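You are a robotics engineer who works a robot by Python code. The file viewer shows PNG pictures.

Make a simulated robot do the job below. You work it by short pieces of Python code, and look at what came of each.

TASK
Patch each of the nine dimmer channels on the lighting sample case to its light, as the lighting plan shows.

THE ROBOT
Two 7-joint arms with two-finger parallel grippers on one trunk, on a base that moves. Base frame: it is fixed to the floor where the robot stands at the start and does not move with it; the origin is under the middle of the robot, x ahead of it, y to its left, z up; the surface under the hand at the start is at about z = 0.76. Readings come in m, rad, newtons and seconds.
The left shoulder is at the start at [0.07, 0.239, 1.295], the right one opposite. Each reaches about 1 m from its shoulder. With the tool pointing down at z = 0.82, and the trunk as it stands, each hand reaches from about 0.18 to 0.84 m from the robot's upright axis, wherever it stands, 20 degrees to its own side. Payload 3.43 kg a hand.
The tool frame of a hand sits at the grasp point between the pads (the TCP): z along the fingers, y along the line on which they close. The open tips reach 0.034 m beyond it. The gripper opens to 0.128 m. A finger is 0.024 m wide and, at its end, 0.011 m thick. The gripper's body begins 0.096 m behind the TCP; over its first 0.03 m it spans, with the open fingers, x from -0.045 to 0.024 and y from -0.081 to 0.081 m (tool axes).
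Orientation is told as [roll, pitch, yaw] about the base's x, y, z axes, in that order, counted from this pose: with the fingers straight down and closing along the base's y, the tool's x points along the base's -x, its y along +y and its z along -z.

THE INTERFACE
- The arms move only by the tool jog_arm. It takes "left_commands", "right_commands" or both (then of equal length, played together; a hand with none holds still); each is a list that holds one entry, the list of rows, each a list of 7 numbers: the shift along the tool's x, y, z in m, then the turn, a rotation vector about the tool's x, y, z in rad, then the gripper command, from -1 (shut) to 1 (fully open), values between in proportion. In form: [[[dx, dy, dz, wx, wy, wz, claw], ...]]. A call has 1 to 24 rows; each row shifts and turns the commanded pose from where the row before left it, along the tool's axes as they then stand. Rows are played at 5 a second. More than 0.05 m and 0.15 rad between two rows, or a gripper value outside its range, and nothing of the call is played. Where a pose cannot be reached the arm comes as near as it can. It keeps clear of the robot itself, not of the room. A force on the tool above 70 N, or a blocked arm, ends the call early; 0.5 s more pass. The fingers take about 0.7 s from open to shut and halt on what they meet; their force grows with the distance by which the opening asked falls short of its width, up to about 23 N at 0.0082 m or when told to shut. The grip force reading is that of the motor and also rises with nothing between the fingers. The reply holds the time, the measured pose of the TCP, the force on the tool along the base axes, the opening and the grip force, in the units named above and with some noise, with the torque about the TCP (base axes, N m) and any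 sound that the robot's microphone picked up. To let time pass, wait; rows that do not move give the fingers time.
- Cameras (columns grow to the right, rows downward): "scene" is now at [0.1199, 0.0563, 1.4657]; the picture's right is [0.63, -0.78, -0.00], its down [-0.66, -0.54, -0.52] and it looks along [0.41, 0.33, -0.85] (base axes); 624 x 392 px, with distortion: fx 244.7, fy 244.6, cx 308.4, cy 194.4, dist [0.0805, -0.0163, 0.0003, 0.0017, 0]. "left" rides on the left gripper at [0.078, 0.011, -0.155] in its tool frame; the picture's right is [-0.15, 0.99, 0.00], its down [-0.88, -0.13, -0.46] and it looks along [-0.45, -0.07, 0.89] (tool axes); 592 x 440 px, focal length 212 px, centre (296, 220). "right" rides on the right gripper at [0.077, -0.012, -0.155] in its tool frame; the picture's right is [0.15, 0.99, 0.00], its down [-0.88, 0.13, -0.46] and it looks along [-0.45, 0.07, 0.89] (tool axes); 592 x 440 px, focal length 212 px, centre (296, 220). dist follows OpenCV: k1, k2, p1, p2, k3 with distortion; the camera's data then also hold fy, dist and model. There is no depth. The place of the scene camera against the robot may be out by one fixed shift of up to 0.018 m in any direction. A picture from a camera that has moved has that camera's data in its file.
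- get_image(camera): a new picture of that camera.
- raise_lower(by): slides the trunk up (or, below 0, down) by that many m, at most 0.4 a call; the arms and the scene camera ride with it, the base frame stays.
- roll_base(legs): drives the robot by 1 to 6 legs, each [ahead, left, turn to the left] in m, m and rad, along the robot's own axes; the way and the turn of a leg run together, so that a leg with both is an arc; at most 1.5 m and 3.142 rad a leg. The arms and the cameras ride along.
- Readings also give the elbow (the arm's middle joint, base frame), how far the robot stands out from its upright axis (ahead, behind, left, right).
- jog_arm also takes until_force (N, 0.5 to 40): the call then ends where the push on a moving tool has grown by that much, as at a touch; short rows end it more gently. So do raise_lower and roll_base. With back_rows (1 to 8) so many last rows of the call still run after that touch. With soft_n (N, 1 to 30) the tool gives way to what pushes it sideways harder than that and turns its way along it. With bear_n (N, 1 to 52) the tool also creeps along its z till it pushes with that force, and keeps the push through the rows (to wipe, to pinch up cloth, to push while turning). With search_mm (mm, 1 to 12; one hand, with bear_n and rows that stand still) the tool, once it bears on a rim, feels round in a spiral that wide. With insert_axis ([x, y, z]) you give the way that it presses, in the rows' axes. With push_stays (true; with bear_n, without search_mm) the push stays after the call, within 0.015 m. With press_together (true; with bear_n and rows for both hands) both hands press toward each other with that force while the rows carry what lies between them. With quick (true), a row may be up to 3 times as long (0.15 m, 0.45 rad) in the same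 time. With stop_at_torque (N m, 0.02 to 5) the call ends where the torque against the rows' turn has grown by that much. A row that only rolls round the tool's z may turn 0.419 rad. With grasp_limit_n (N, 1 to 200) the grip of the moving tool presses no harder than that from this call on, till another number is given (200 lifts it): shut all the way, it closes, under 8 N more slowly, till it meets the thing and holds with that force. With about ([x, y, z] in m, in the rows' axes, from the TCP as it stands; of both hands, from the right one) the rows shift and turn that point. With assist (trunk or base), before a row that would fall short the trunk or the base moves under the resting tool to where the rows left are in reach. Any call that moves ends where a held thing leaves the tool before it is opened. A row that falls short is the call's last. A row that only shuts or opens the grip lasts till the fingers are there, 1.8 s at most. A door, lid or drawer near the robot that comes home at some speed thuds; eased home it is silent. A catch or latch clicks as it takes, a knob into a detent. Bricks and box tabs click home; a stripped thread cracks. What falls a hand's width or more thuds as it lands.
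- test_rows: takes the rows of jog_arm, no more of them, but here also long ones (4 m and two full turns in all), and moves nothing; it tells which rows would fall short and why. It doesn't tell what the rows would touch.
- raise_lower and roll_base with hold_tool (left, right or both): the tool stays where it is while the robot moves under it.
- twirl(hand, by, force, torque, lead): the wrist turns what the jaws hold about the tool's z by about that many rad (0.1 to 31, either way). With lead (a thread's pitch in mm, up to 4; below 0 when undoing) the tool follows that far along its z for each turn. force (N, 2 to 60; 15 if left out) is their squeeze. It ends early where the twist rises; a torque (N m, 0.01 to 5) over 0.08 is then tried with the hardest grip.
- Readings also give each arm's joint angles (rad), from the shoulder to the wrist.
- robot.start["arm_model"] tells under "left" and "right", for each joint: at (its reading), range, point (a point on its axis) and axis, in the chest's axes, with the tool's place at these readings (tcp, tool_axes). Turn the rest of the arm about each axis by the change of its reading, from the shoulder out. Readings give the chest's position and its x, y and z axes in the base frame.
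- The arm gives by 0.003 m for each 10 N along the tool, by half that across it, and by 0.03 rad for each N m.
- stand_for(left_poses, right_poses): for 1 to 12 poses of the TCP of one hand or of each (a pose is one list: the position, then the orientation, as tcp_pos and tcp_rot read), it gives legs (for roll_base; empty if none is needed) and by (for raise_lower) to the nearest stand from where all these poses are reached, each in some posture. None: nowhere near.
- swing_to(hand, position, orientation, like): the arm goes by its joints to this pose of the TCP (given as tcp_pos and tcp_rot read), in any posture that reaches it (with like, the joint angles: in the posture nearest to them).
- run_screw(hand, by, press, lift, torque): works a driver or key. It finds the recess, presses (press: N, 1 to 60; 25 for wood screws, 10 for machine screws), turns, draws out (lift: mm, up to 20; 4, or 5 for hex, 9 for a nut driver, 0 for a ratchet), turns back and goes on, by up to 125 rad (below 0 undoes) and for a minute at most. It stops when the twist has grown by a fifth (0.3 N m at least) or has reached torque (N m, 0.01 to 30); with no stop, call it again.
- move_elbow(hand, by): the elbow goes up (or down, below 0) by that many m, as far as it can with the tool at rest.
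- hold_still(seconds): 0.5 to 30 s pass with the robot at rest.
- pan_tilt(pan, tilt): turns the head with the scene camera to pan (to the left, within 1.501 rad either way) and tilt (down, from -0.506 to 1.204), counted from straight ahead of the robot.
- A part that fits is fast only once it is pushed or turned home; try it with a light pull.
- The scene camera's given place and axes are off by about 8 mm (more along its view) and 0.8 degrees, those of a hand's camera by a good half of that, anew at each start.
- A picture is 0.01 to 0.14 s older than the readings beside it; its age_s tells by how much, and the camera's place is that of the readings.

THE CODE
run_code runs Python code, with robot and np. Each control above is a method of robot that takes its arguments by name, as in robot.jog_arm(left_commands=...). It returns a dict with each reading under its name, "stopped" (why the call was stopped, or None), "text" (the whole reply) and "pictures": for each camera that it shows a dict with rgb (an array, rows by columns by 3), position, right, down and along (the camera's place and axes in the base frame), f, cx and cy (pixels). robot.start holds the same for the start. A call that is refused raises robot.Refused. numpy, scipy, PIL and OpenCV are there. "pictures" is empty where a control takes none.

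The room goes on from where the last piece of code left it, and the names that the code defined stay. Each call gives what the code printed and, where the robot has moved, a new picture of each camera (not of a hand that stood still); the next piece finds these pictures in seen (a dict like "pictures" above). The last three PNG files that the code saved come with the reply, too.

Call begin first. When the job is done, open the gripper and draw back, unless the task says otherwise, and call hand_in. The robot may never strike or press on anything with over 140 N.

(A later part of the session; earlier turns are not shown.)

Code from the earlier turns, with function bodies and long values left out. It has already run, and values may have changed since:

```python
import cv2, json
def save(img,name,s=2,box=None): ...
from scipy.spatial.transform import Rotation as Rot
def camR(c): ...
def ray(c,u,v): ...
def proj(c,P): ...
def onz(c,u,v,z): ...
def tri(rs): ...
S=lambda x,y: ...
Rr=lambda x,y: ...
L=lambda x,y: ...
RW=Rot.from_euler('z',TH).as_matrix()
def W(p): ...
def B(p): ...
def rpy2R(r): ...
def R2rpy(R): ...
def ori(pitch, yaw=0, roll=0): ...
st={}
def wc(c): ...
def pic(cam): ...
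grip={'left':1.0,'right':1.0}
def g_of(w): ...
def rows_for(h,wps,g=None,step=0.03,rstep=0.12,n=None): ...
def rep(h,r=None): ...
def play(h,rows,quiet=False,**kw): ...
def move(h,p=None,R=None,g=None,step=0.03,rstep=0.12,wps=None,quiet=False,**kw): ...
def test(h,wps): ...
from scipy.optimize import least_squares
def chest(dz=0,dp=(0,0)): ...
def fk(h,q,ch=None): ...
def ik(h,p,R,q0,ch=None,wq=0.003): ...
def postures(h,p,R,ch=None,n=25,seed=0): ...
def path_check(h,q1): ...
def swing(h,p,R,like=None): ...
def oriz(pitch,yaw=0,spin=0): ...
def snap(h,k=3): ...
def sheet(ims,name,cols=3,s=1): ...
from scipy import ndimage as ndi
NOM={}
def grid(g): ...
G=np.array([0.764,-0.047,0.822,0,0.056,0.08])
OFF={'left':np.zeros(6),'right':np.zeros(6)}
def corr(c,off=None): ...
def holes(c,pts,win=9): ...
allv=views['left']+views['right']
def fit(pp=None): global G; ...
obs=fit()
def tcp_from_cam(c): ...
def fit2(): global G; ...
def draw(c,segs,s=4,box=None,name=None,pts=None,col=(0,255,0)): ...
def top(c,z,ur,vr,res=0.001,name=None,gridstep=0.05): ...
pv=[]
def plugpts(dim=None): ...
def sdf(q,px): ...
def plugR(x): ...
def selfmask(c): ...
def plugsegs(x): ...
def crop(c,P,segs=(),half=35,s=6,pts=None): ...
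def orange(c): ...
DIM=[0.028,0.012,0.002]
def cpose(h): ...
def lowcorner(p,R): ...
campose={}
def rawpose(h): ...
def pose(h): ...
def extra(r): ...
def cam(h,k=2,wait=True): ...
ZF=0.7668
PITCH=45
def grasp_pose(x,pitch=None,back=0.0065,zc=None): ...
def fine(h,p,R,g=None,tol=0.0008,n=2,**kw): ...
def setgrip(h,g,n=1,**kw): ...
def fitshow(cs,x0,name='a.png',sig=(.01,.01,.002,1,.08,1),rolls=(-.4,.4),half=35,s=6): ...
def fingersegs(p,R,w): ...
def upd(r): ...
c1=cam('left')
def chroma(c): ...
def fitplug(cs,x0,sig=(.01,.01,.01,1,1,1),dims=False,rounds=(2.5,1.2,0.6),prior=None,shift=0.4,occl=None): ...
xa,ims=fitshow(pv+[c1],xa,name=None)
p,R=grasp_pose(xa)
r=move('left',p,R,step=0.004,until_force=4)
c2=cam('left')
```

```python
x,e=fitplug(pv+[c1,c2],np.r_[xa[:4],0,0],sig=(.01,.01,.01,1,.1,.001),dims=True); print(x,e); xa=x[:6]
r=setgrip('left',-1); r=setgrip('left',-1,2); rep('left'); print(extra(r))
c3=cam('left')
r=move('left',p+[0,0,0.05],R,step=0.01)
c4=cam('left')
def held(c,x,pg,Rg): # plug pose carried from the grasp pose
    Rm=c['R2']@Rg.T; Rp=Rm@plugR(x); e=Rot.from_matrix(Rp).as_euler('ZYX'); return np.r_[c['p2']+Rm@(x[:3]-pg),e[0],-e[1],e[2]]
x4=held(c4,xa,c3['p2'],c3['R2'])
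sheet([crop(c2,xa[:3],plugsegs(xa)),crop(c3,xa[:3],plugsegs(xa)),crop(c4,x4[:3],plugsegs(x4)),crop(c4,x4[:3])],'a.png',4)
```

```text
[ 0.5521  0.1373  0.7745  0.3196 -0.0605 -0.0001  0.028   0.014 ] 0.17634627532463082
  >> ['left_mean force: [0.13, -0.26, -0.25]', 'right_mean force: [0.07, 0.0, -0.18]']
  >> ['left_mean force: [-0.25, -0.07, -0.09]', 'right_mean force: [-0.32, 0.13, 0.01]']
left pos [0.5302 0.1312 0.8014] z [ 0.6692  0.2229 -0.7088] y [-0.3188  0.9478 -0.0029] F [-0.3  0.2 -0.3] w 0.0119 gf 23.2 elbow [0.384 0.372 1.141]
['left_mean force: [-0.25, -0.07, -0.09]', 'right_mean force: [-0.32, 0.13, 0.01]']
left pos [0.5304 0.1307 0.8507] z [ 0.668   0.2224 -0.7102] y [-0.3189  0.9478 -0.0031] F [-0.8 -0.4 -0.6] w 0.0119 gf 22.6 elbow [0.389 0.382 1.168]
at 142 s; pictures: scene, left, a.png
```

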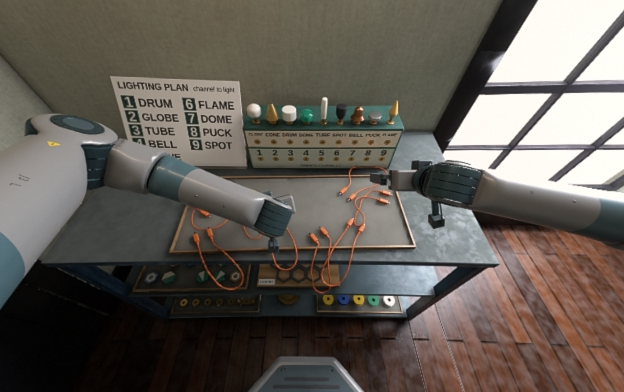

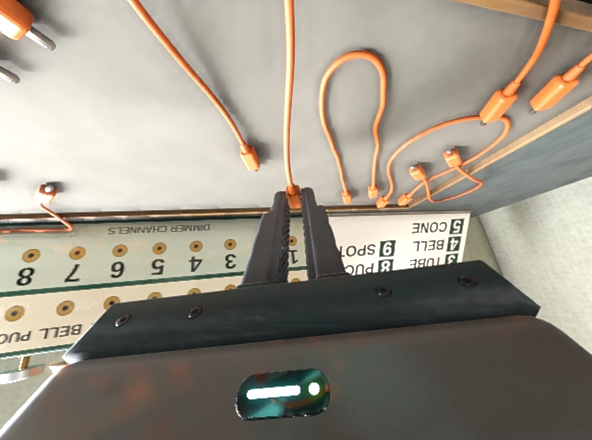

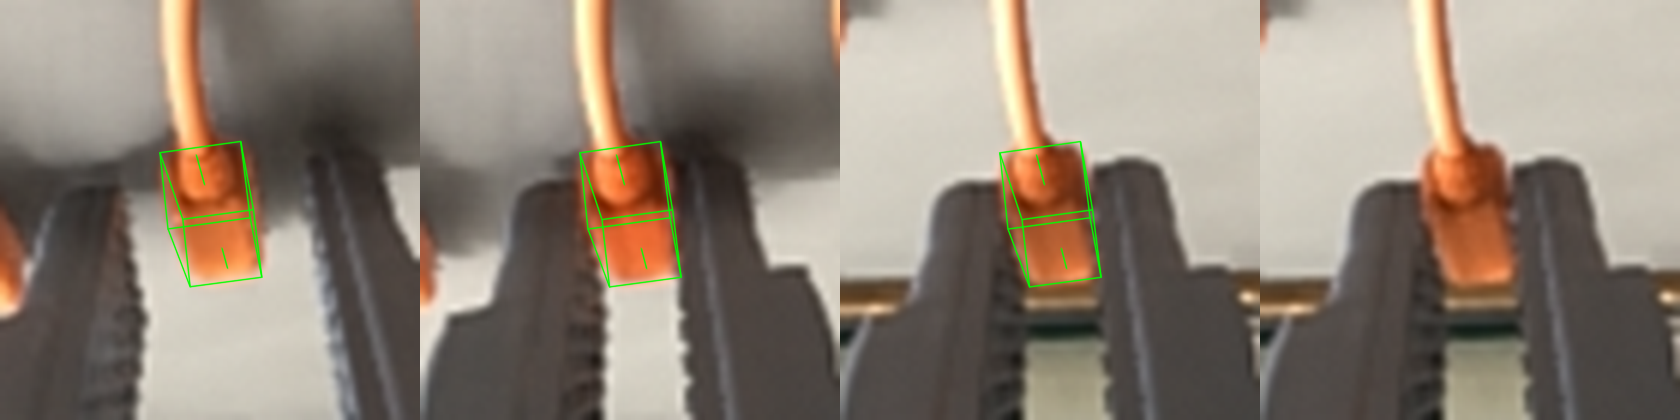

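```python
DIM=[0.028,0.014,0.002]
def extra(r):
    keys=list(robot.start.keys())+['left joints allow','right joints allow','left_mean force','right_mean force']
    return [l for l in r['text'].split('\n') if not any(l.startswith(k) for k in keys)]
inhand={}
def set_inhand(h,x,c):
    x=np.array(x); Rt=c['R']; cen=Rt.T@(x[:3]-c['p']); ax=Rt.T@plugR(x)[:,0]
    cen[1]=0; ang=np.degrees(np.arctan2(ax[2],-ax[0]))   # tool pitch at which the plug is level
    inhand[h]=[cen,ang]; print('inhand',h,cen,ang)
set_inhand('left',np.r_[xa[:4],0,0],c3)
r=move('left',(0.54,0.28,0.86),ori(45,0),step=0.015)
r=move('right',(0.60,0.03,0.88),ori(10,10),g=g_of(0.06))
cr=cam('right')
im=top(cr,0.7745,(0.35,0.7),(-0.1,0.3),0.0005,name='a.png')
```

```text
inhand left [0.0029 0.     0.0351] 44.86417889122033
left pos [0.5394 0.2789 0.8588] z [ 0.7059  0.0031 -0.7083] y [-0.0016  1.      0.0028] F [ 1.2  0.3 -0.3] w 0.0119 gf 23.2 elbow [0.292 0.548 1.218]
right pos [0.6009 0.0314 0.8778] z [ 0.1721  0.029  -0.9846] y [-0.1707  0.9853 -0.0008] F [ 0.3 -0.1  0.1] w 0.0597 gf 0.1 elbow [ 0.393 -0.273  1.116]
at 148 s; pictures: scene, right, left, a.png
```

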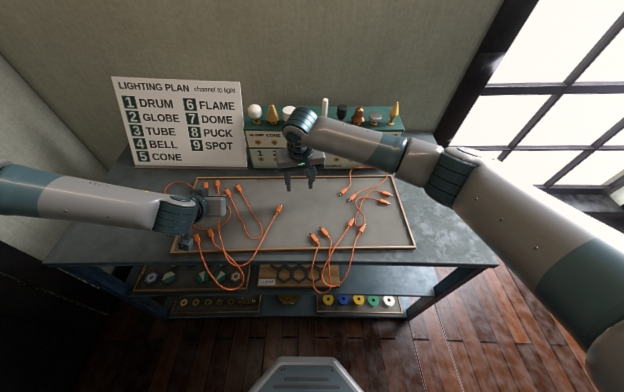

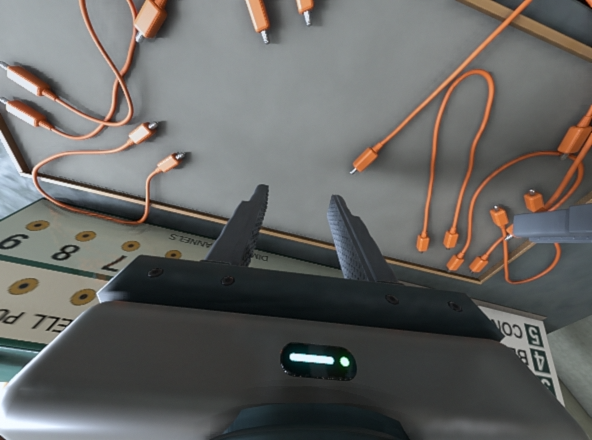

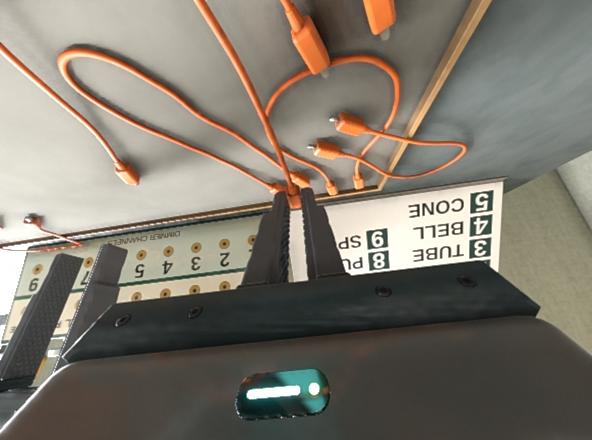

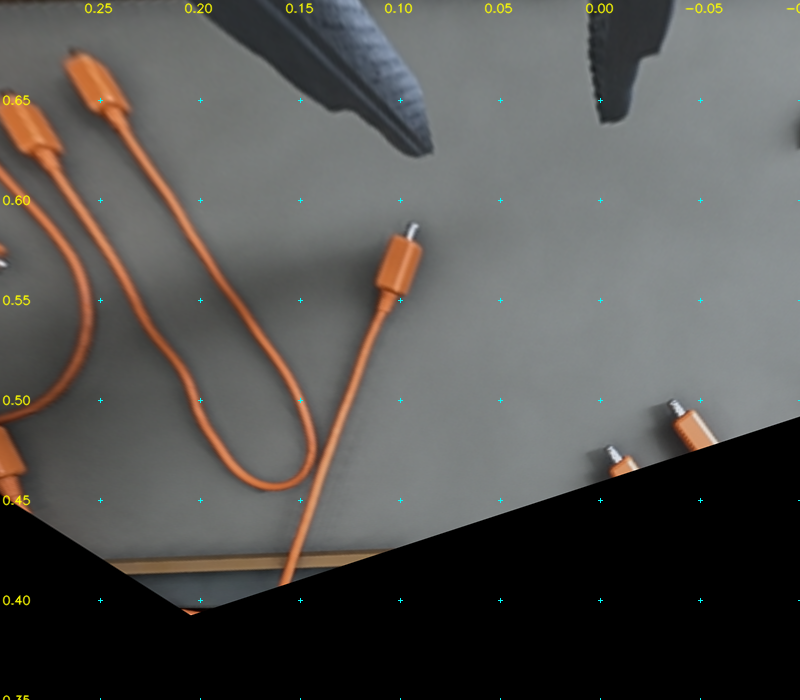

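```python
from scipy.spatial import cKDTree
def boxpts(xr,yr,zr,d=0.015):
    f=lambda r:np.linspace(r[0],r[1],max(2,int(abs(r[1]-r[0])/d)+2))
    return np.array(np.meshgrid(f(xr),f(yr),f(zr))).reshape(3,-1).T
def handpts(h,w=0.03):
    a=np.linspace(0,2*np.pi,14,endpoint=False)
    wr=np.array([[.048*np.cos(t),.048*np.sin(t),z] for t in a for z in np.linspace(-.285,-.15,8)])
    sy=0.011 if h=='left' else -0.011
    return np.r_[boxpts((-.012,.012),(-w/2-.011,w/2+.011),(0,.034)),boxpts((-.012,.012),(-w/2-.02,w/2+.02),(-.096,0)),boxpts((-.045,.024),(-.081,.081),(-.15,-.096)),wr,boxpts((.065,.103),(sy-.017,sy+.017),(-.19,-.148))]
def clear(h,p,R,w=0.03,other=None,verbose=True):
    o='left' if h=='right' else 'right'
    po,Ro=other if other is not None else pose(o)
    A=p+handpts(h,w)@R.T; Bp=po+handpts(o,st[o+'_gripper_width'])@Ro.T
    d=cKDTree(Bp).query(A)[0].min()
    def boxd(lo,hi): return np.linalg.norm(np.maximum(np.maximum(np.array(lo)-A,A-np.array(hi)),0),axis=1).min()
    res=dict(hand=d,case=boxd((.768,-.325,0),(.9,.23,.955)),lamps=boxd((.775,-.31,.9),(.85,.22,1.07)),plan=boxd((.755,.235,0),(.95,.7,1.05)),table=boxd((.39,-.57,0),(1,.78,.767)))
    if verbose: print(h,'clear',{k:round(float(v),3) for k,v in res.items()})
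    return res
xb,_=fitshow([cr],[0.567,0.101,0.7745,-0.33,0,0],sig=(.01,.01,.0005,1,.05,.05),rolls=(0,))
p,R=grasp_pose(xb)
for pl,yl in(((0.54,0.28,0.86),0),((0.56,0.29,0.88),-45),((0.58,0.29,0.88),-60)):
    clear('right',p,R,other=(np.array(pl),ori(45,yl)))
r=move('left',(0.56,0.29,0.88),ori(45,-45),step=0.015)
cr=cam('right')
im=top(cr,0.7745,(0.35,0.7),(-0.1,0.3),0.0005,name='b.png')
```

```text
plug [0.5666 0.101  0.7745] deg [-19.5  -2.7   4.2] err 0.152
right clear {'hand': 0.005, 'case': 0.183, 'lamps': 0.222, 'plan': 0.204, 'table': 0.001}
right clear {'hand': 0.068, 'case': 0.183, 'lamps': 0.222, 'plan': 0.204, 'table': 0.001}
right clear {'hand': 0.077, 'case': 0.183, 'lamps': 0.222, 'plan': 0.204, 'table': 0.001}
left pos [0.5631 0.2876 0.8812] z [ 0.5021 -0.5029 -0.7036] y [0.7091 0.7051 0.002 ] F [0.6 0.9 0.1] w 0.0119 gf 23.4 elbow [0.269 0.579 1.28 ]
at 151 s; pictures: scene, left, a.png, b.png
```

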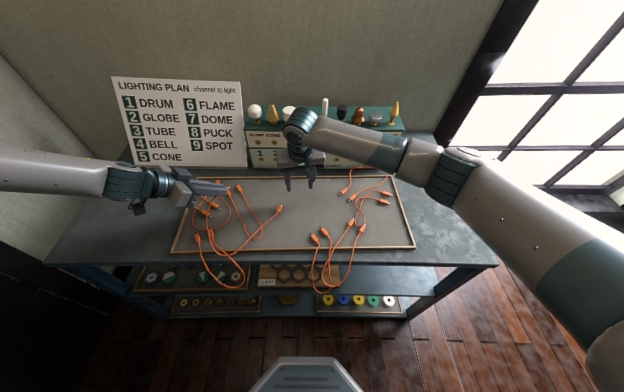

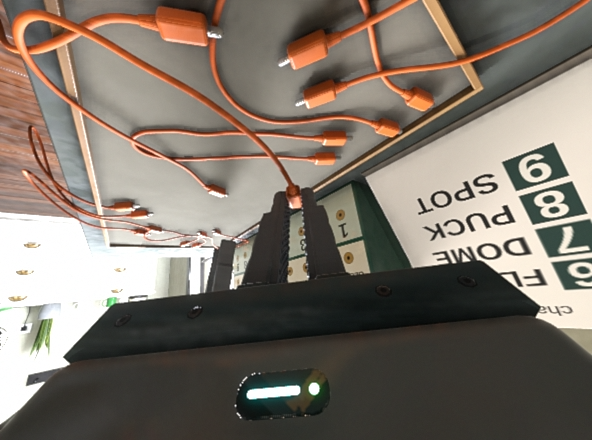

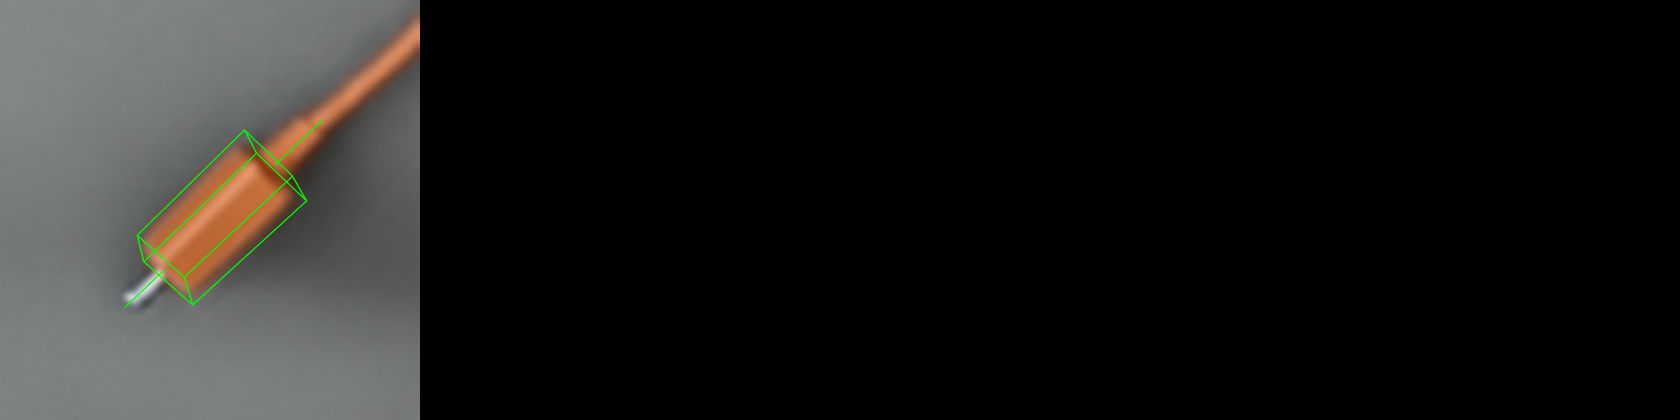

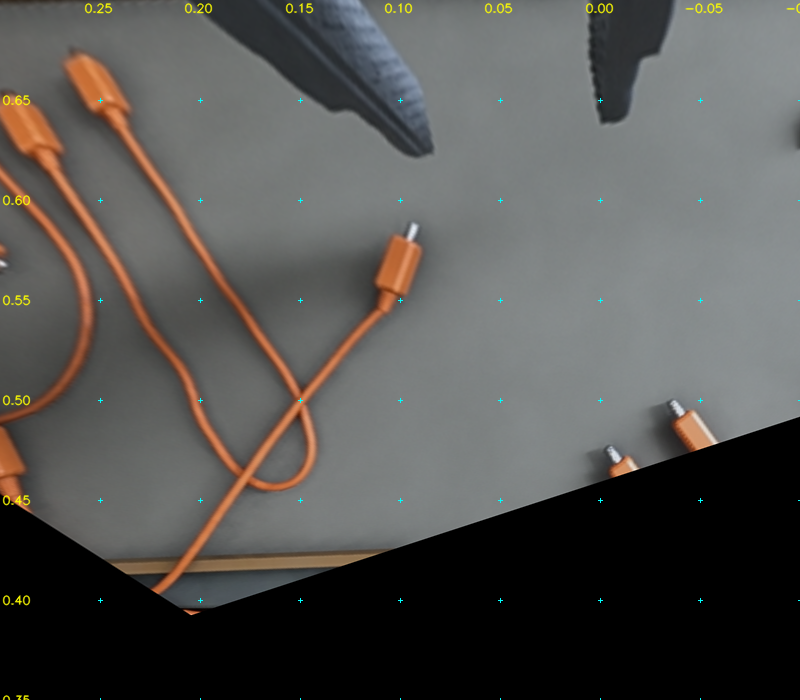

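```python
FLAT=(.01,.01,.0007,1,.05,.08)
def hover(h,x,cs,w=0.029,yaw=None,up=0.09,show='a.png',sig=FLAT,rolls=(0,),**gk):
    xg=np.array(x,float)
    if yaw is not None: xg[3]=np.radians(yaw)
    p,R=grasp_pose(xg,**gk); cl_=clear(h,p,R,w); assert cl_['hand']>0.02 and cl_['case']>0.004,cl_
    t=test(h,[(p+[0,0,up],R),(p,R)]); assert 'every row' in t,t
    move(h,wps=[(p+[0,0,up],R),(p+[0,0,.03],R)],g=g_of(w),quiet=True)
    c=cam(h); x,ims=fitshow(cs+[c],x,name=show,sig=sig,rolls=rolls); return x,c,ims
def grab(h,x,yaw=None,lift=0.04,ims=[],**gk):
    xg=np.array(x,float)
    if yaw is not None: xg[3]=np.radians(yaw)
    p,R=grasp_pose(xg,**gk)
    fine(h,p+[0,0,0.014],R)
    r=move(h,p,R,step=0.004,until_force=4,quiet=True)
    if r['stopped']: print('descent stopped',pose(h)[0]-p)
    c2=cam(h,wait=False); print('at grasp',c2['p']-p)
    setgrip(h,-1); setgrip(h,-1,1); c3=cam(h,wait=False); print('width',st[h+'_gripper_width'],st[h+'_grip_force'])
    xx=np.r_[xg[:5],0]; set_inhand(h,xx,c3)
    move(h,p+[0,0,lift],R,step=0.01,quiet=True)
    c4=cam(h); x4=plug_in(h,c4['p2'],c4['R2']); print('width',st[h+'_gripper_width'])
    sheet(list(ims)+[crop(c2,x[:3],plugsegs(x)),crop(c4,x4[:3],plugsegs(x4)),crop(c4,x4[:3])],'a.png',4); return c4
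def plug_in(h,p,R,ih=None):
    cen,ang=ih or inhand[h]; a=np.radians(ang); ax=np.array([-np.cos(a),0,np.sin(a)]); y=np.array([0,1.,0])
    Rp=R@np.c_[ax,y,np.cross(ax,y)]; e=Rot.from_matrix(Rp).as_euler('ZYX'); return np.r_[p+R@cen,e[0],-e[1],e[2]]
```

```text
at 151 s; pictures: none, as the robot has not moved
```

```python
xb,c1,ims=hover('right',xb,[cr])
c4=grab('right',xb,ims=ims)
```

```text
right clear {'hand': 0.067, 'case': 0.183, 'lamps': 0.222, 'plan': 0.204, 'table': 0.001}
plug [0.5674 0.1011 0.7749] deg [-18.7  -5.7   3.8] err 0.171
at grasp [-0.0008  0.0009 -0.0001]
width 0.0117 23.2
inhand right [0.0019 0.     0.0341] 50.62511067522159
width 0.0117
at 160 s; pictures: scene, right, a.png
```

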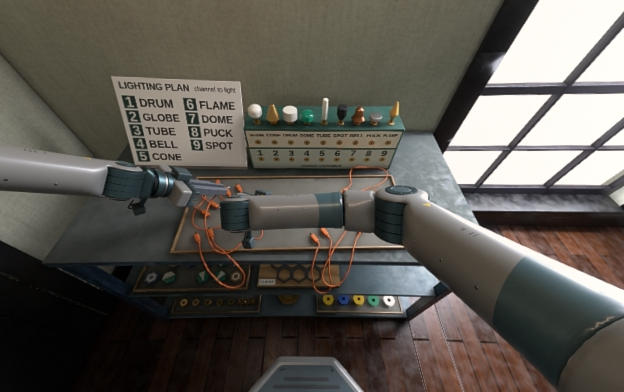

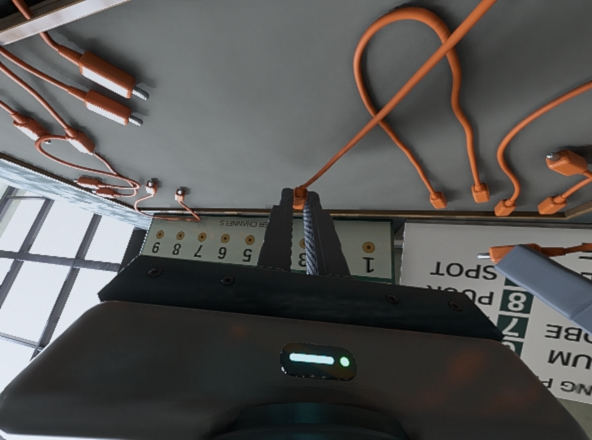

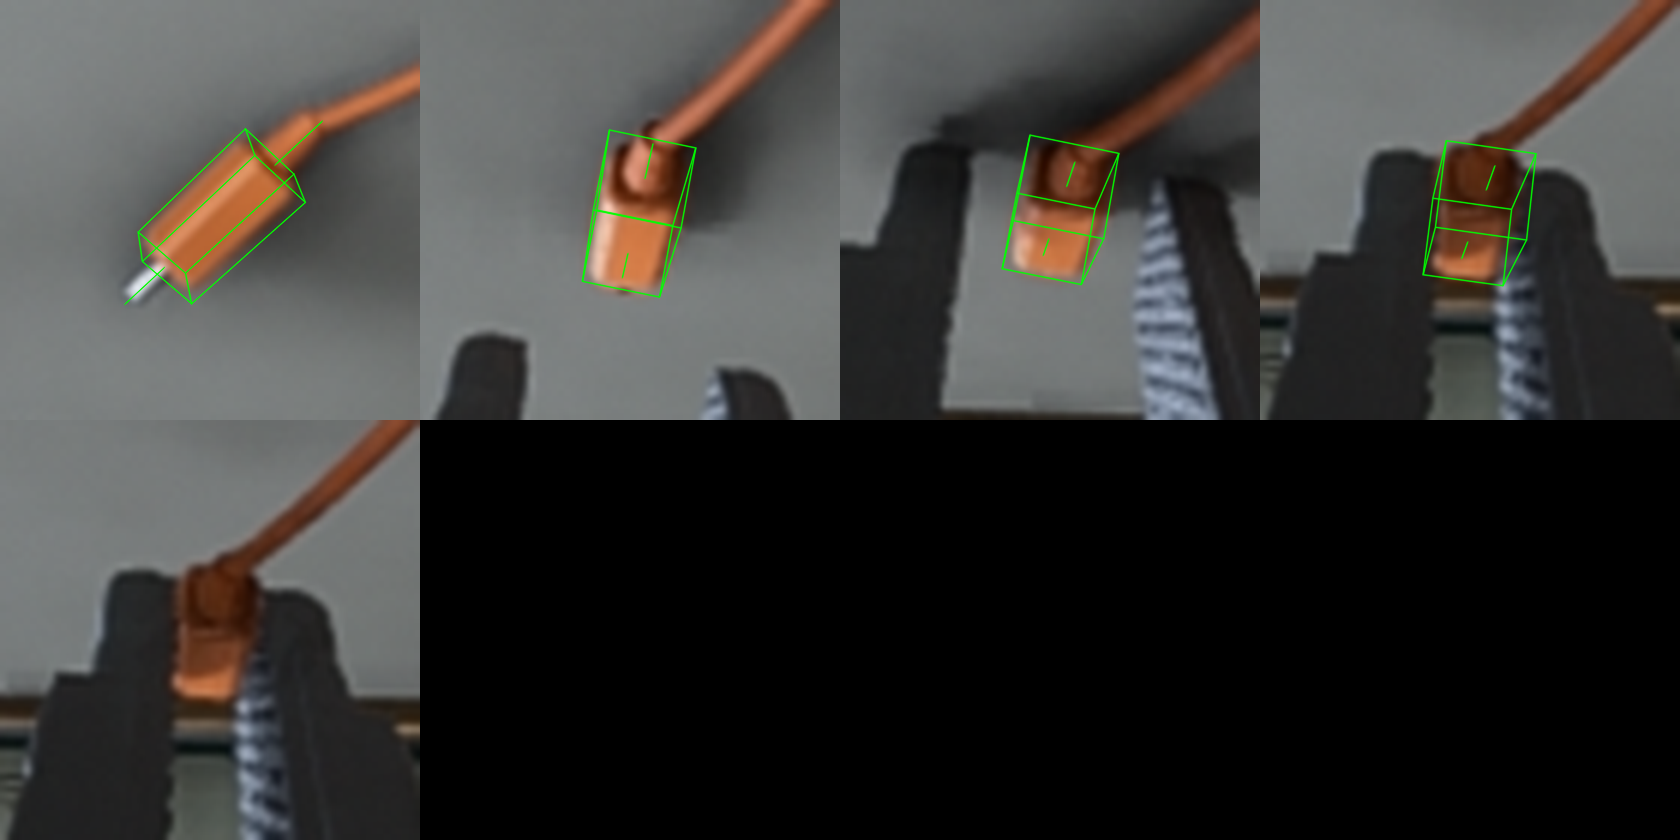

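```python
def move2(tl,tr,step=0.02,rstep=0.1,gl=None,gr=None,**kw):
    n=1
    for h,t in(('left',tl),('right',tr)):
        n=max(n,len(rows_for(h,[t],None,step,rstep)))
    a=rows_for('left',[tl],gl,n=n); b=rows_for('right',[tr],gr,n=n)
    for i in range(0,n,24):
        r=upd(robot.jog_arm(left_commands=[a[i:i+24]],right_commands=[b[i:i+24]],**kw))
        ex=extra(r)
        if ex: print('  >>',ex)
        if r['stopped']: print('STOPPED',r['stopped']); break
    grip['left']=a[-1][6]; grip['right']=b[-1][6]; return r
def fingermask(c,p,R,w):
    m=np.zeros(c['rgb'].shape[:2],np.uint8)
    s=np.sign((c['position']-p)@R[:,1])
    for (z0,z1,t) in((0.0,0.0345,0.011),(-0.096,0.003,0.018)):
        P=np.array([[x,s*y,z] for x in(-.013,.013) for y in(w/2,w/2+t) for z in(z0,z1)])
        q=proj(c,p+P@R.T); cv2.fillConvexPoly(m,cv2.convexHull(np.round(q).astype(np.int32)),1)
    return m>0
def fitheld(h,own,oth=None,sig=(.002,.002,6.),rounds=(1.5,0.7)):
    # own: picture of hand h; oth: picture from the other hand taken at the same time
    cen,ang=inhand[h]; y0=np.array([cen[0],cen[2],ang]); y=np.r_[y0,0,0,0,0]
    p,R=own['p2'],own['R2']; cs=[own]+([oth] if oth is not None else [])
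    X=lambda y:plug_in(h,p,R,[np.array([y[0],0,y[1]]),y[2]])
    box,cone,pin=plugpts([0.028,0.0135,0.002])
    for soft in rounds:
        x=X(y); Rp=plugR(x); data=[]
        for c in cs:
            q=proj(c,x[:3]+np.r_[box,cone]@Rp.T); m=int(2.5+soft*2)
            lo=np.maximum(np.floor(q.min(0)).astype(int)-m,0); hi=np.minimum(np.ceil(q.max(0)).astype(int)+m,[592,440])
            yy,xx=np.mgrid[lo[1]:hi[1],lo[0]:hi[0]]; px=np.c_[xx.ravel(),yy.ravel()]
            d=np.minimum(sdf(proj(c,x[:3]+box@Rp.T),px),sdf(proj(c,x[:3]+cone@Rp.T),px))
            tail=sdf(proj(c,x[:3]+(cone*[1,1.1,1.1]-[0.011,0,0])@Rp.T),px)
            ok=(abs(d)<m)&(tail>0.5)
            if c is not own: ok&=~selfmask(c)[px[:,1],px[:,0]]&~fingermask(c,p,R,own['w'])[px[:,1],px[:,0]]
            data.append((c,px[ok].astype(float),chroma(c)[px[ok,1],px[ok,0]]))
        def f(y):
            x=X(y); Rp=plugR(x); res=[(y[:3]-y0)/np.array(sig)*.5,y[3:]/np.array([.6,.1,.7,.5])*.5]
            for i,(c,px,t) in enumerate(data):
                sh=y[3+2*i:5+2*i]
                d=np.minimum(sdf(proj(c,x[:3]+box@Rp.T)+sh,px),sdf(proj(c,x[:3]+cone@Rp.T)+sh,px))-0.1
                res.append(1/(1+np.exp(np.clip(d/soft*2,-30,30)))-t)
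            return np.concatenate(res)
        y=least_squares(f,y,x_scale=[1e-3,1e-3,2,1,1,1,1],max_nfev=20,loss='soft_l1',f_scale=.4).x
    print('held',h,'prior',y0,'fit',y)
    return [np.array([y[0],0,y[1]]),y[2]]
def sideview(fit=True,name='a.png',u=0.58,v=None,z=0.90,hs=('left','right')):
    if v is not None:
        move2(((u,v+0.055,z),ori(45,-45)),((u,v-0.055,z),ori(45,45)))
    cs={'left':cam('left'),'right':cam('right',wait=False)}; ims=[]; out={}
    for h in hs:
        o='left' if h=='right' else 'right'; c=cs[h]
        ih=fitheld(h,c,cs[o]) if fit else inhand[h]; out[h]=ih
        x=plug_in(h,c['p2'],c['R2'],ih)
        fs=[[c['p2']+c['R2']@np.array([a,s*.017,b]) for a,b in[(-.012,0.01),(-.012,.034),(.012,.034),(.012,0.01)]] for s in([-1] if h=='left' else [1])]
        ims+=[crop(cs[o],x[:3],[],30,8),crop(cs[o],x[:3],plugsegs(x)+fs,30,8),crop(c,x[:3],plugsegs(x),24,10)]
    sheet(ims,name,3); return out,cs
r=move('right',(0.58,0.03,0.90),ori(45,45),step=0.015,quiet=True)
clear('left',np.array([0.58,0.185,0.9]),ori(45,-45),other=(np.array([0.58,0.075,0.9]),ori(45,45)))
ih,cs=sideview(v=0.13)
```

```text
left clear {'hand': 0.034, 'case': 0.147, 'lamps': 0.154, 'plan': 0.143, 'table': 0.1}
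held left prior [ 0.0029  0.0351 44.8642] fit [ 0.0045  0.0332 53.2153 -1.0606  0.0133  2.7098 -1.7763]
held right prior [ 0.0019  0.0341 50.6251] fit [ 0.0043  0.0358 37.5487 -0.9944 -0.0165  0.0074  1.4009]
at 165 s; pictures: scene, right, left, a.png
```

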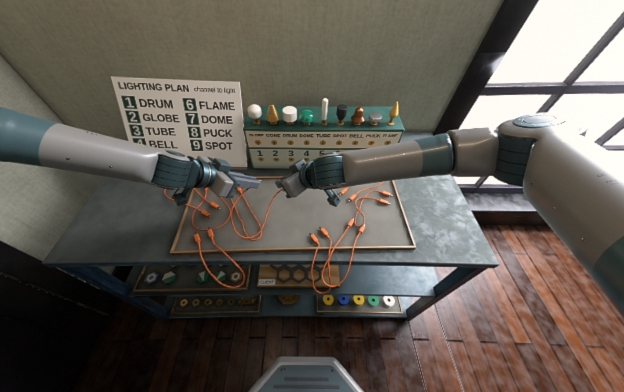

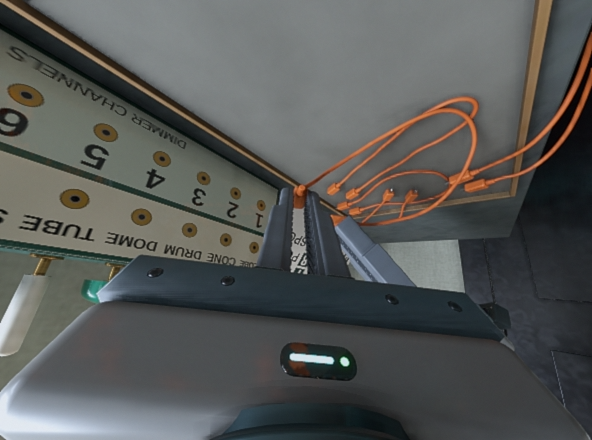

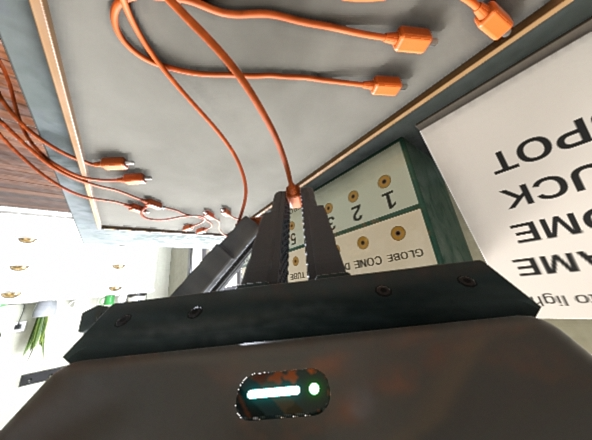

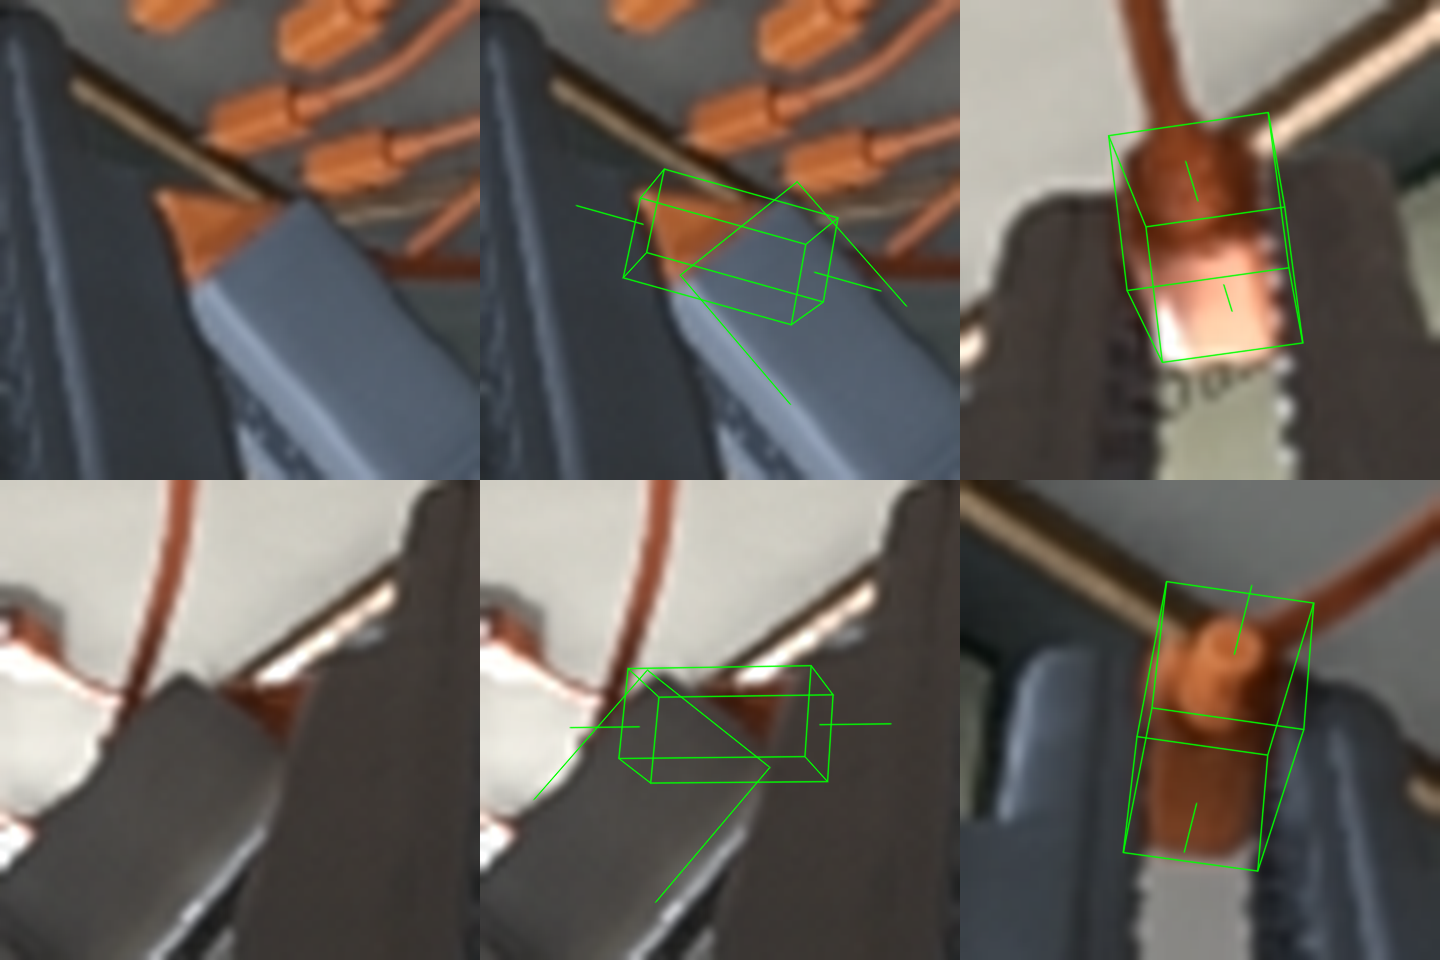

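```python
def toolcam(h,off):
    t,Rn=NOM[h]; c=dict(position=t,right=Rn[:,0],down=Rn[:,1],along=Rn[:,2],f=211.6,cx=296.,cy=220.,h=h); return corr(c,off)
PC=np.array([0.003,0,0.03]); tgt={h:proj(toolcam(h,OFF[h]),PC)[0,0]-1.0 for h in OFF}
def fit3():
    global G
    n=len(allv)
    def f(x):
        P=grid(x[:6]); res=[[(proj(toolcam(h,x[k:k+6]),PC)[0,0]-tgt[h])/0.1 for h,k in(('left',6),('right',12))]]
        for i,(c,o) in enumerate(zip(allv,obs)):
            o=np.array(o); d=x[18+6*i:24+6*i]; cc=corr(c,(x[6:12] if c['h']=='left' else x[12:18])+d)
            res.append((proj(cc,P[o[:,0].astype(int)])-o[:,1:]).ravel()/0.1); res.append(d/np.array([.0005]*3+[.001]*3))
        return np.concatenate(res)
    s=least_squares(f,np.r_[G,OFF['left'],OFF['right'],np.zeros(6*n)],loss='soft_l1',f_scale=2,x_scale=1e-3)
    G=s.x[:6];OFF['left']=s.x[6:12];OFF['right']=s.x[12:18]; print(s.fun.std(),s.x[:18])
fit3()
inhand['right'][1]=45.
def side1(h,u,v,z,dz=0.045):
    s=1 if h=='left' else -1; o='left' if h=='right' else 'right'
    t={h:((u,v+s*0.045,z),ori(45,-45*s)),o:((u+0.01,v-s*0.055,z+dz),ori(45,45*s))}
    move2(t['left'],t['right'])
    c=cam(h); co=cam(o,wait=False); x=plug_in(h,c['p2'],c['R2'])
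    fs=[[c['p2']+c['R2']@np.array([a,-s*.017,b]) for a,b in[(-.012,0.01),(-.012,.034),(.012,.034),(.012,0.01)]]]
    return [crop(co,x[:3],[],30,8),crop(co,x[:3],plugsegs(x)+fs,30,8),crop(c,x[:3],plugsegs(x),24,10)],c,co
DIM=[0.028,0.0135,0.002]
i1,cL,cLo=side1('left',0.58,0.13,0.87); i2,cR,cRo=side1('right',0.58,0.13,0.87)
sheet(i1+i2,'a.png',3)
```

```text
0.5079994008910753 [ 0.771  -0.0464  0.8145  0.0152  0.0571  0.0803  0.0003  0.0027  0.0034  0.0015  0.0095  0.0044 -0.0004  0.0033 -0.0046 -0.0034 -0.0036 -0.0022]
at 168 s; pictures: scene, right, left, a.png
```

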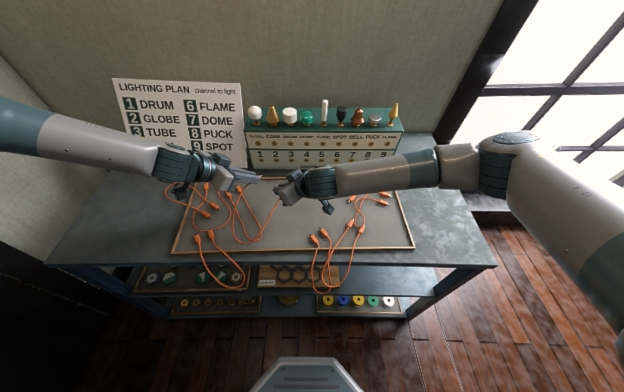

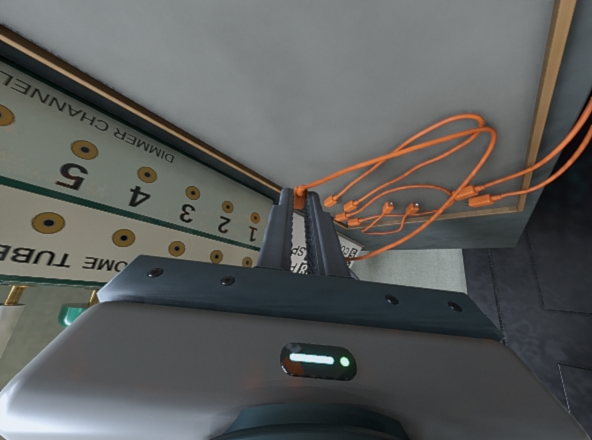

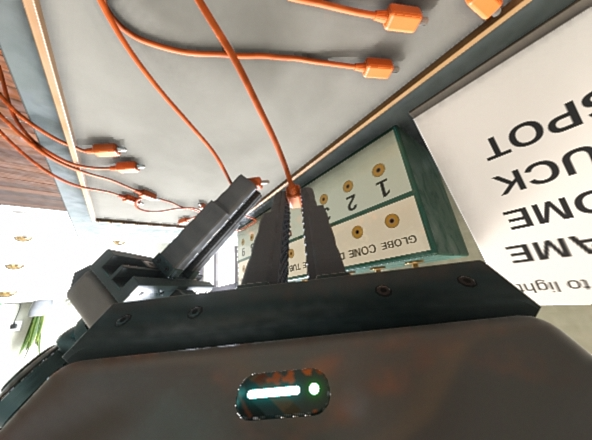

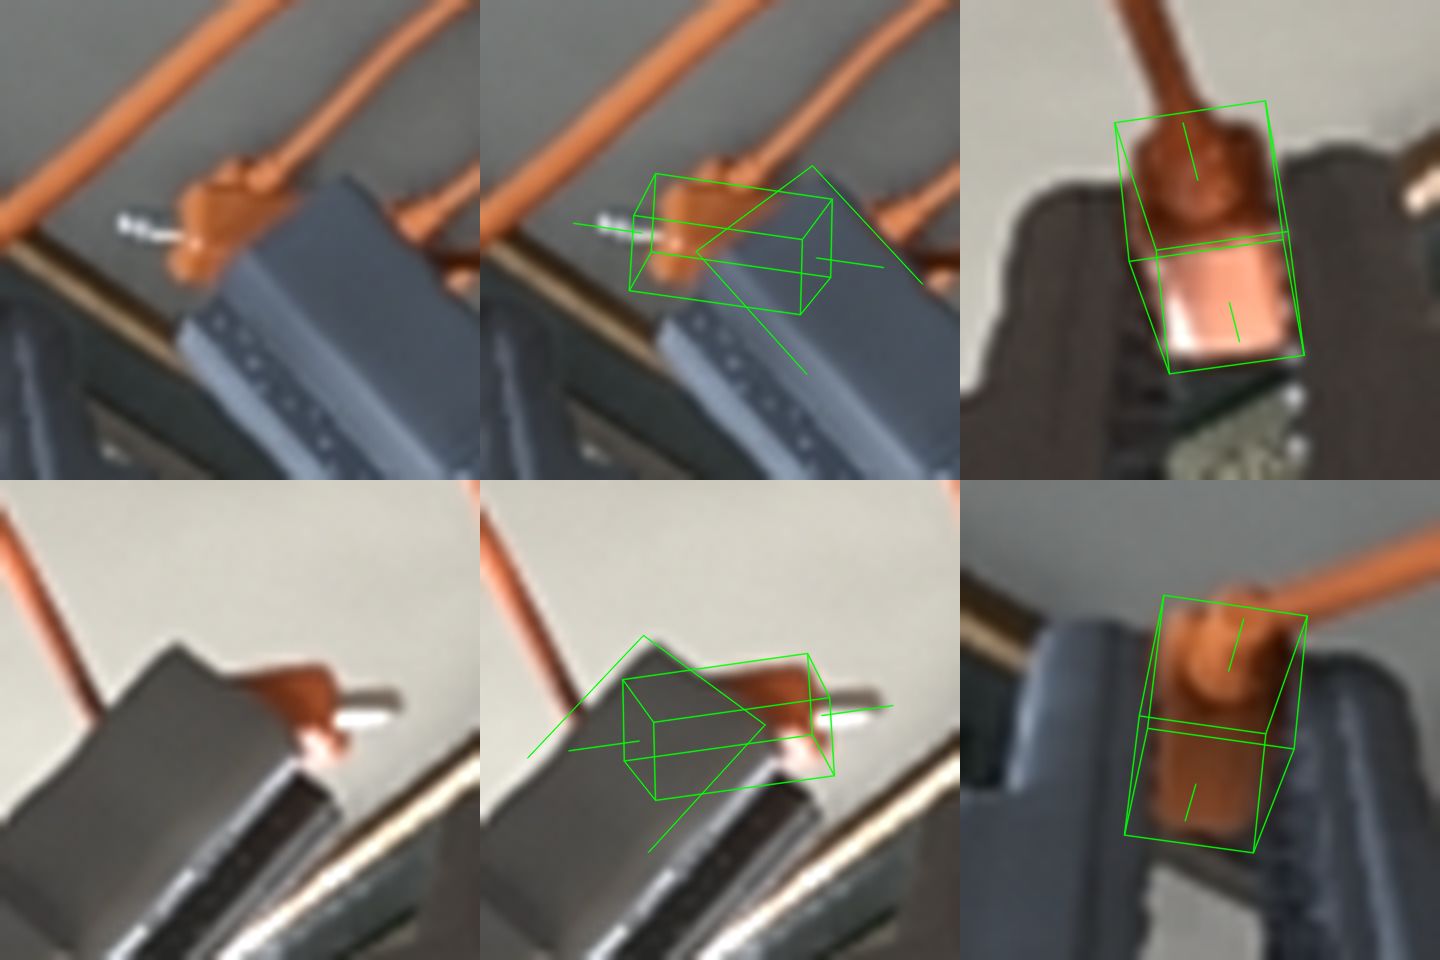

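```python
inhand['left'][0]=inhand['left'][0]-0.001*np.array([-.707,0,.707]); inhand['right'][0]=inhand['right'][0]-0.001*np.array([-.707,0,.707])
def sock(name): return grid(G)[(0 if name[0]=='L' else 9)+int(name[1])-1]
def Nrm(): return np.array([np.cos(G[3]),np.sin(G[3]),0])
def Lat(): return np.array([-np.sin(G[3]),np.cos(G[3]),0])
def tip_tool(h):
    cen,ang=inhand[h]; a=np.radians(ang); return cen+0.024*np.array([-np.cos(a),0,np.sin(a)])
def ins_pose(h,name,gap,dv=0,dz=0):
    R=ori(inhand[h][1],np.degrees(G[3])); return sock(name)-gap*Nrm()+dv*Lat()+[0,0,dz]-R@tip_tool(h),R
filled=set()
def panelfix(c,near=None):
    raw=dict(c); raw['h']='none'; OFF['none']=np.zeros(6); P=grid(G)
    o=[a for a in holes(raw,P,win=4) if (('L' if a[0]<9 else 'U')+str(a[0]%9+1)) not in filled]
    sm=ndi.binary_dilation(selfmask(c),iterations=4)
    o=np.array([a for a in o if not sm[int(round(a[2])),int(round(a[1]))]])
    if len(o)<2: print('few sockets',len(o)); return c['p'],c['R'],0
    k=o[:,0].astype(int)
    def f(d): return np.r_[(proj(corr(raw,d),P[k])-o[:,1:]).ravel()/0.2,d/np.array([.0008]*3+[.002]*3)]
    s=least_squares(f,np.zeros(6),loss='cauchy',f_scale=1.5,x_scale=1e-3); cc=corr(raw,s.x)
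    Rm=camR(cc)@camR(c).T; p=cc['position']+Rm@(c['p2']-c['position']); 
    return p,Rm@c['R2'],int((np.abs(s.fun[:-6]).reshape(-1,2).max(1)<2.5).sum())
def tiperr(h,name,c=None,verbose=True):
    c=c or cam(h); p,R,n=panelfix(c); d=p+R@tip_tool(h)-sock(name); d0=c['p']+c['R']@tip_tool(h)-sock(name)
    e=np.array([d@Nrm(),d@Lat(),d[2]]); x=plug_in(h,p,R)
    if verbose: print(h,name,'tip mm (in,left,up)',(e*1000).round(1),'by arm',(np.array([d0@Nrm(),d0@Lat(),d0[2]])*1000).round(1),'n',n,'ang',np.degrees(x[3:]-[G[3],0,0]).round(1),'F',W(st[h+'_contact_force']).round(1))
    return e,c
def shift(h,d,**kw):   # d: (in,left,up) panel axes
    p,R=pose(h); return move(h,p+d[0]*Nrm()+d[1]*Lat()+[0,0,d[2]],R,quiet=True,**kw)
p,R=ins_pose('right','L2',0.012)
pl=np.array([0.64,0.30,0.90]); clear('right',p,R,other=(pl,ori(45,-45))); clear('left',pl,ori(45,-45),other=(p,R))
r=move2((pl,ori(45,-45)),(p+[-0.05,0,0.03],R))
r=move('right',p,R,step=0.01); fine('right',p,R)
e,c=tiperr('right','L2')
x=plug_in('right',c['p2'],c['R2'])
im=draw(c,plugsegs(x),5,(180,120,420,300),'a.png',grid(G))
```

```text
right clear {'hand': 0.065, 'case': 0.024, 'lamps': 0.076, 'plan': 0.084, 'table': 0.04}
left clear {'hand': 0.058, 'case': 0.109, 'lamps': 0.121, 'plan': 0.074, 'table': 0.1}
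right pos [0.707  0.1248 0.8387] z [ 0.7079  0.0131 -0.7062] y [-0.0185  0.9998 -0.0001] F [1.1 0.1 0.1] w 0.0117 gf 23.2 elbow [ 0.384 -0.164  1.108]
right L2 tip mm (in,left,up) [-11.4   0.8  -0.5] by arm [-11.1   1.   -0.2] n 7 ang [ 0.2 -0.1 -0.1] F [-0.6 -0.4 -1.1]
at 174 s; pictures: scene, right, left, a.png
```

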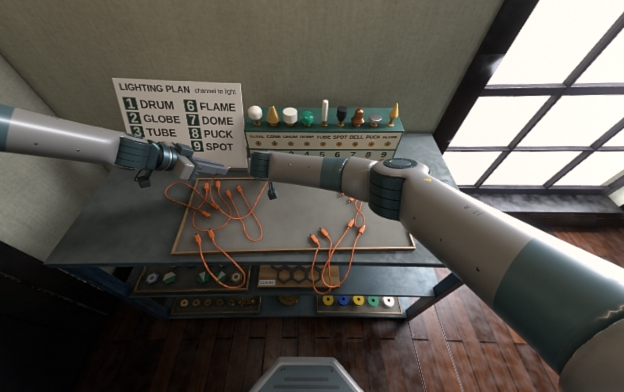

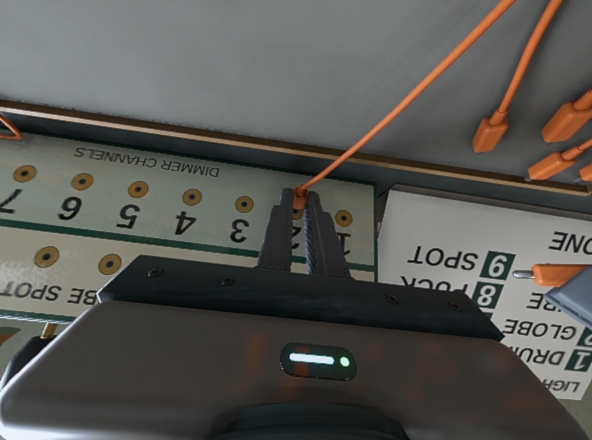

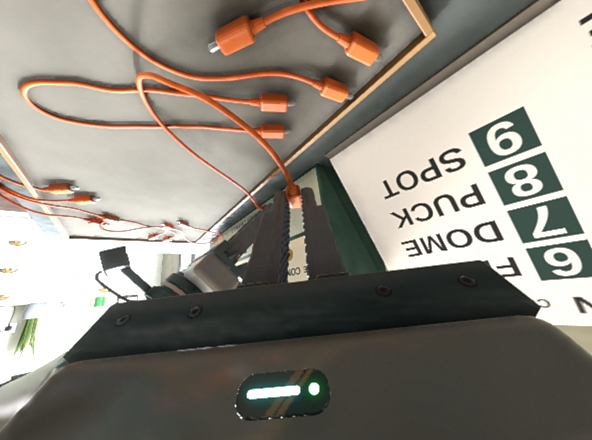

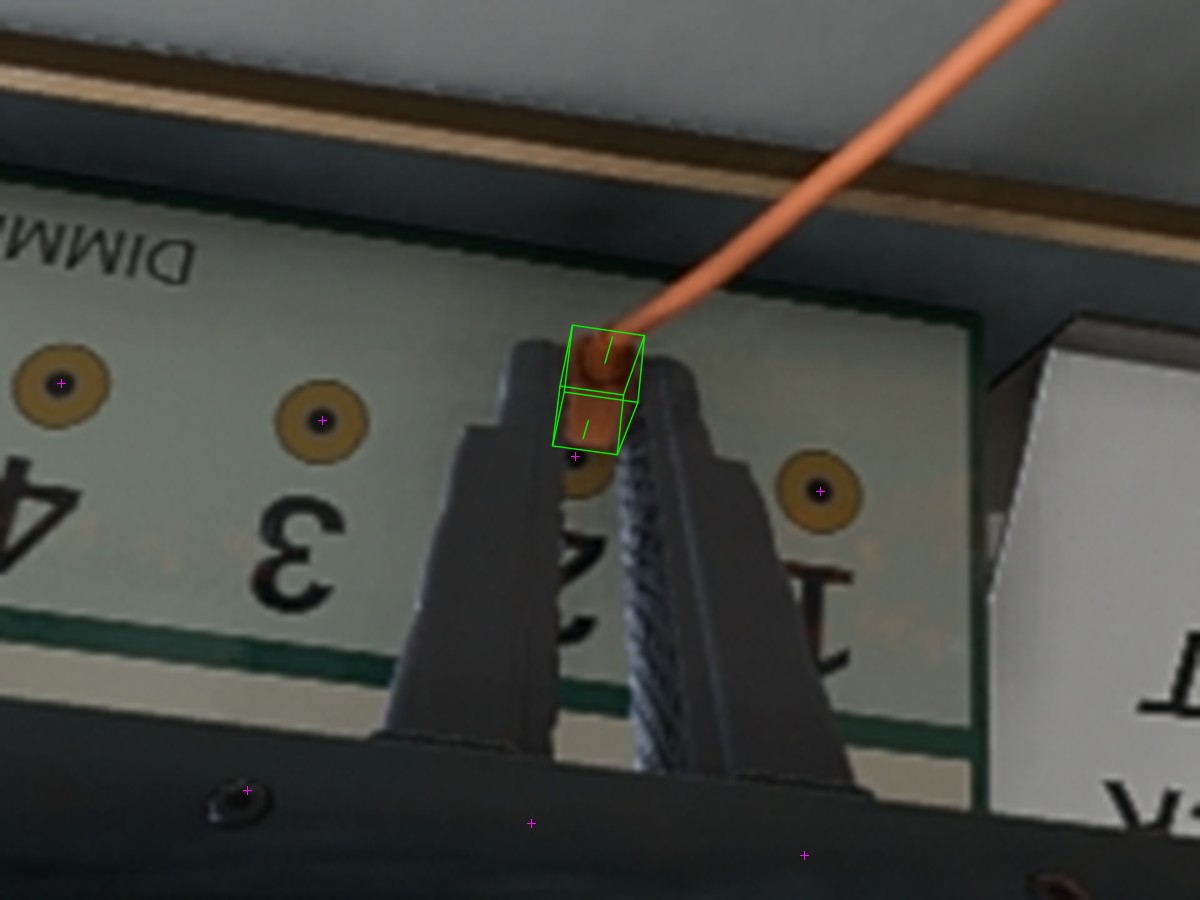

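```python
r=shift('right',(-e[0]-0.004,-e[1],-e[2]),step=0.004)
e,c=tiperr('right','L2')
r=shift('right',(0.016,0,0),step=0.001,until_force=4); print(extra(r))
e,c=tiperr('right','L2'); print({k:v for k,v in st.items() if 'mean' in k},st['right_wrist_torque'])
x=plug_in('right',c['p2'],c['R2'])
im=draw(c,plugsegs(x),7,(230,150,370,270),'a.png',grid(G))
```

```text
right L2 tip mm (in,left,up) [-3.8  0.7 -1. ] by arm [-3.3 -0.2 -1.9] n 6 ang [ 0.2 -0.1 -0.1] F [-0.1  0.6  0. ]
[]
right L2 tip mm (in,left,up) [ 1.   0.4 -1.3] by arm [ 1.5 -0.7  0. ] n 6 ang [ 0.2 -0.  -0.1] F [-1.  -0.1  1.4]
{'left_mean force': [-0.12, -0.09, 0.02], 'right_mean force': [-0.65, -0.46, 1.91]} [0.03, -0.09, -0.03]
at 178 s; pictures: scene, right, a.png
```

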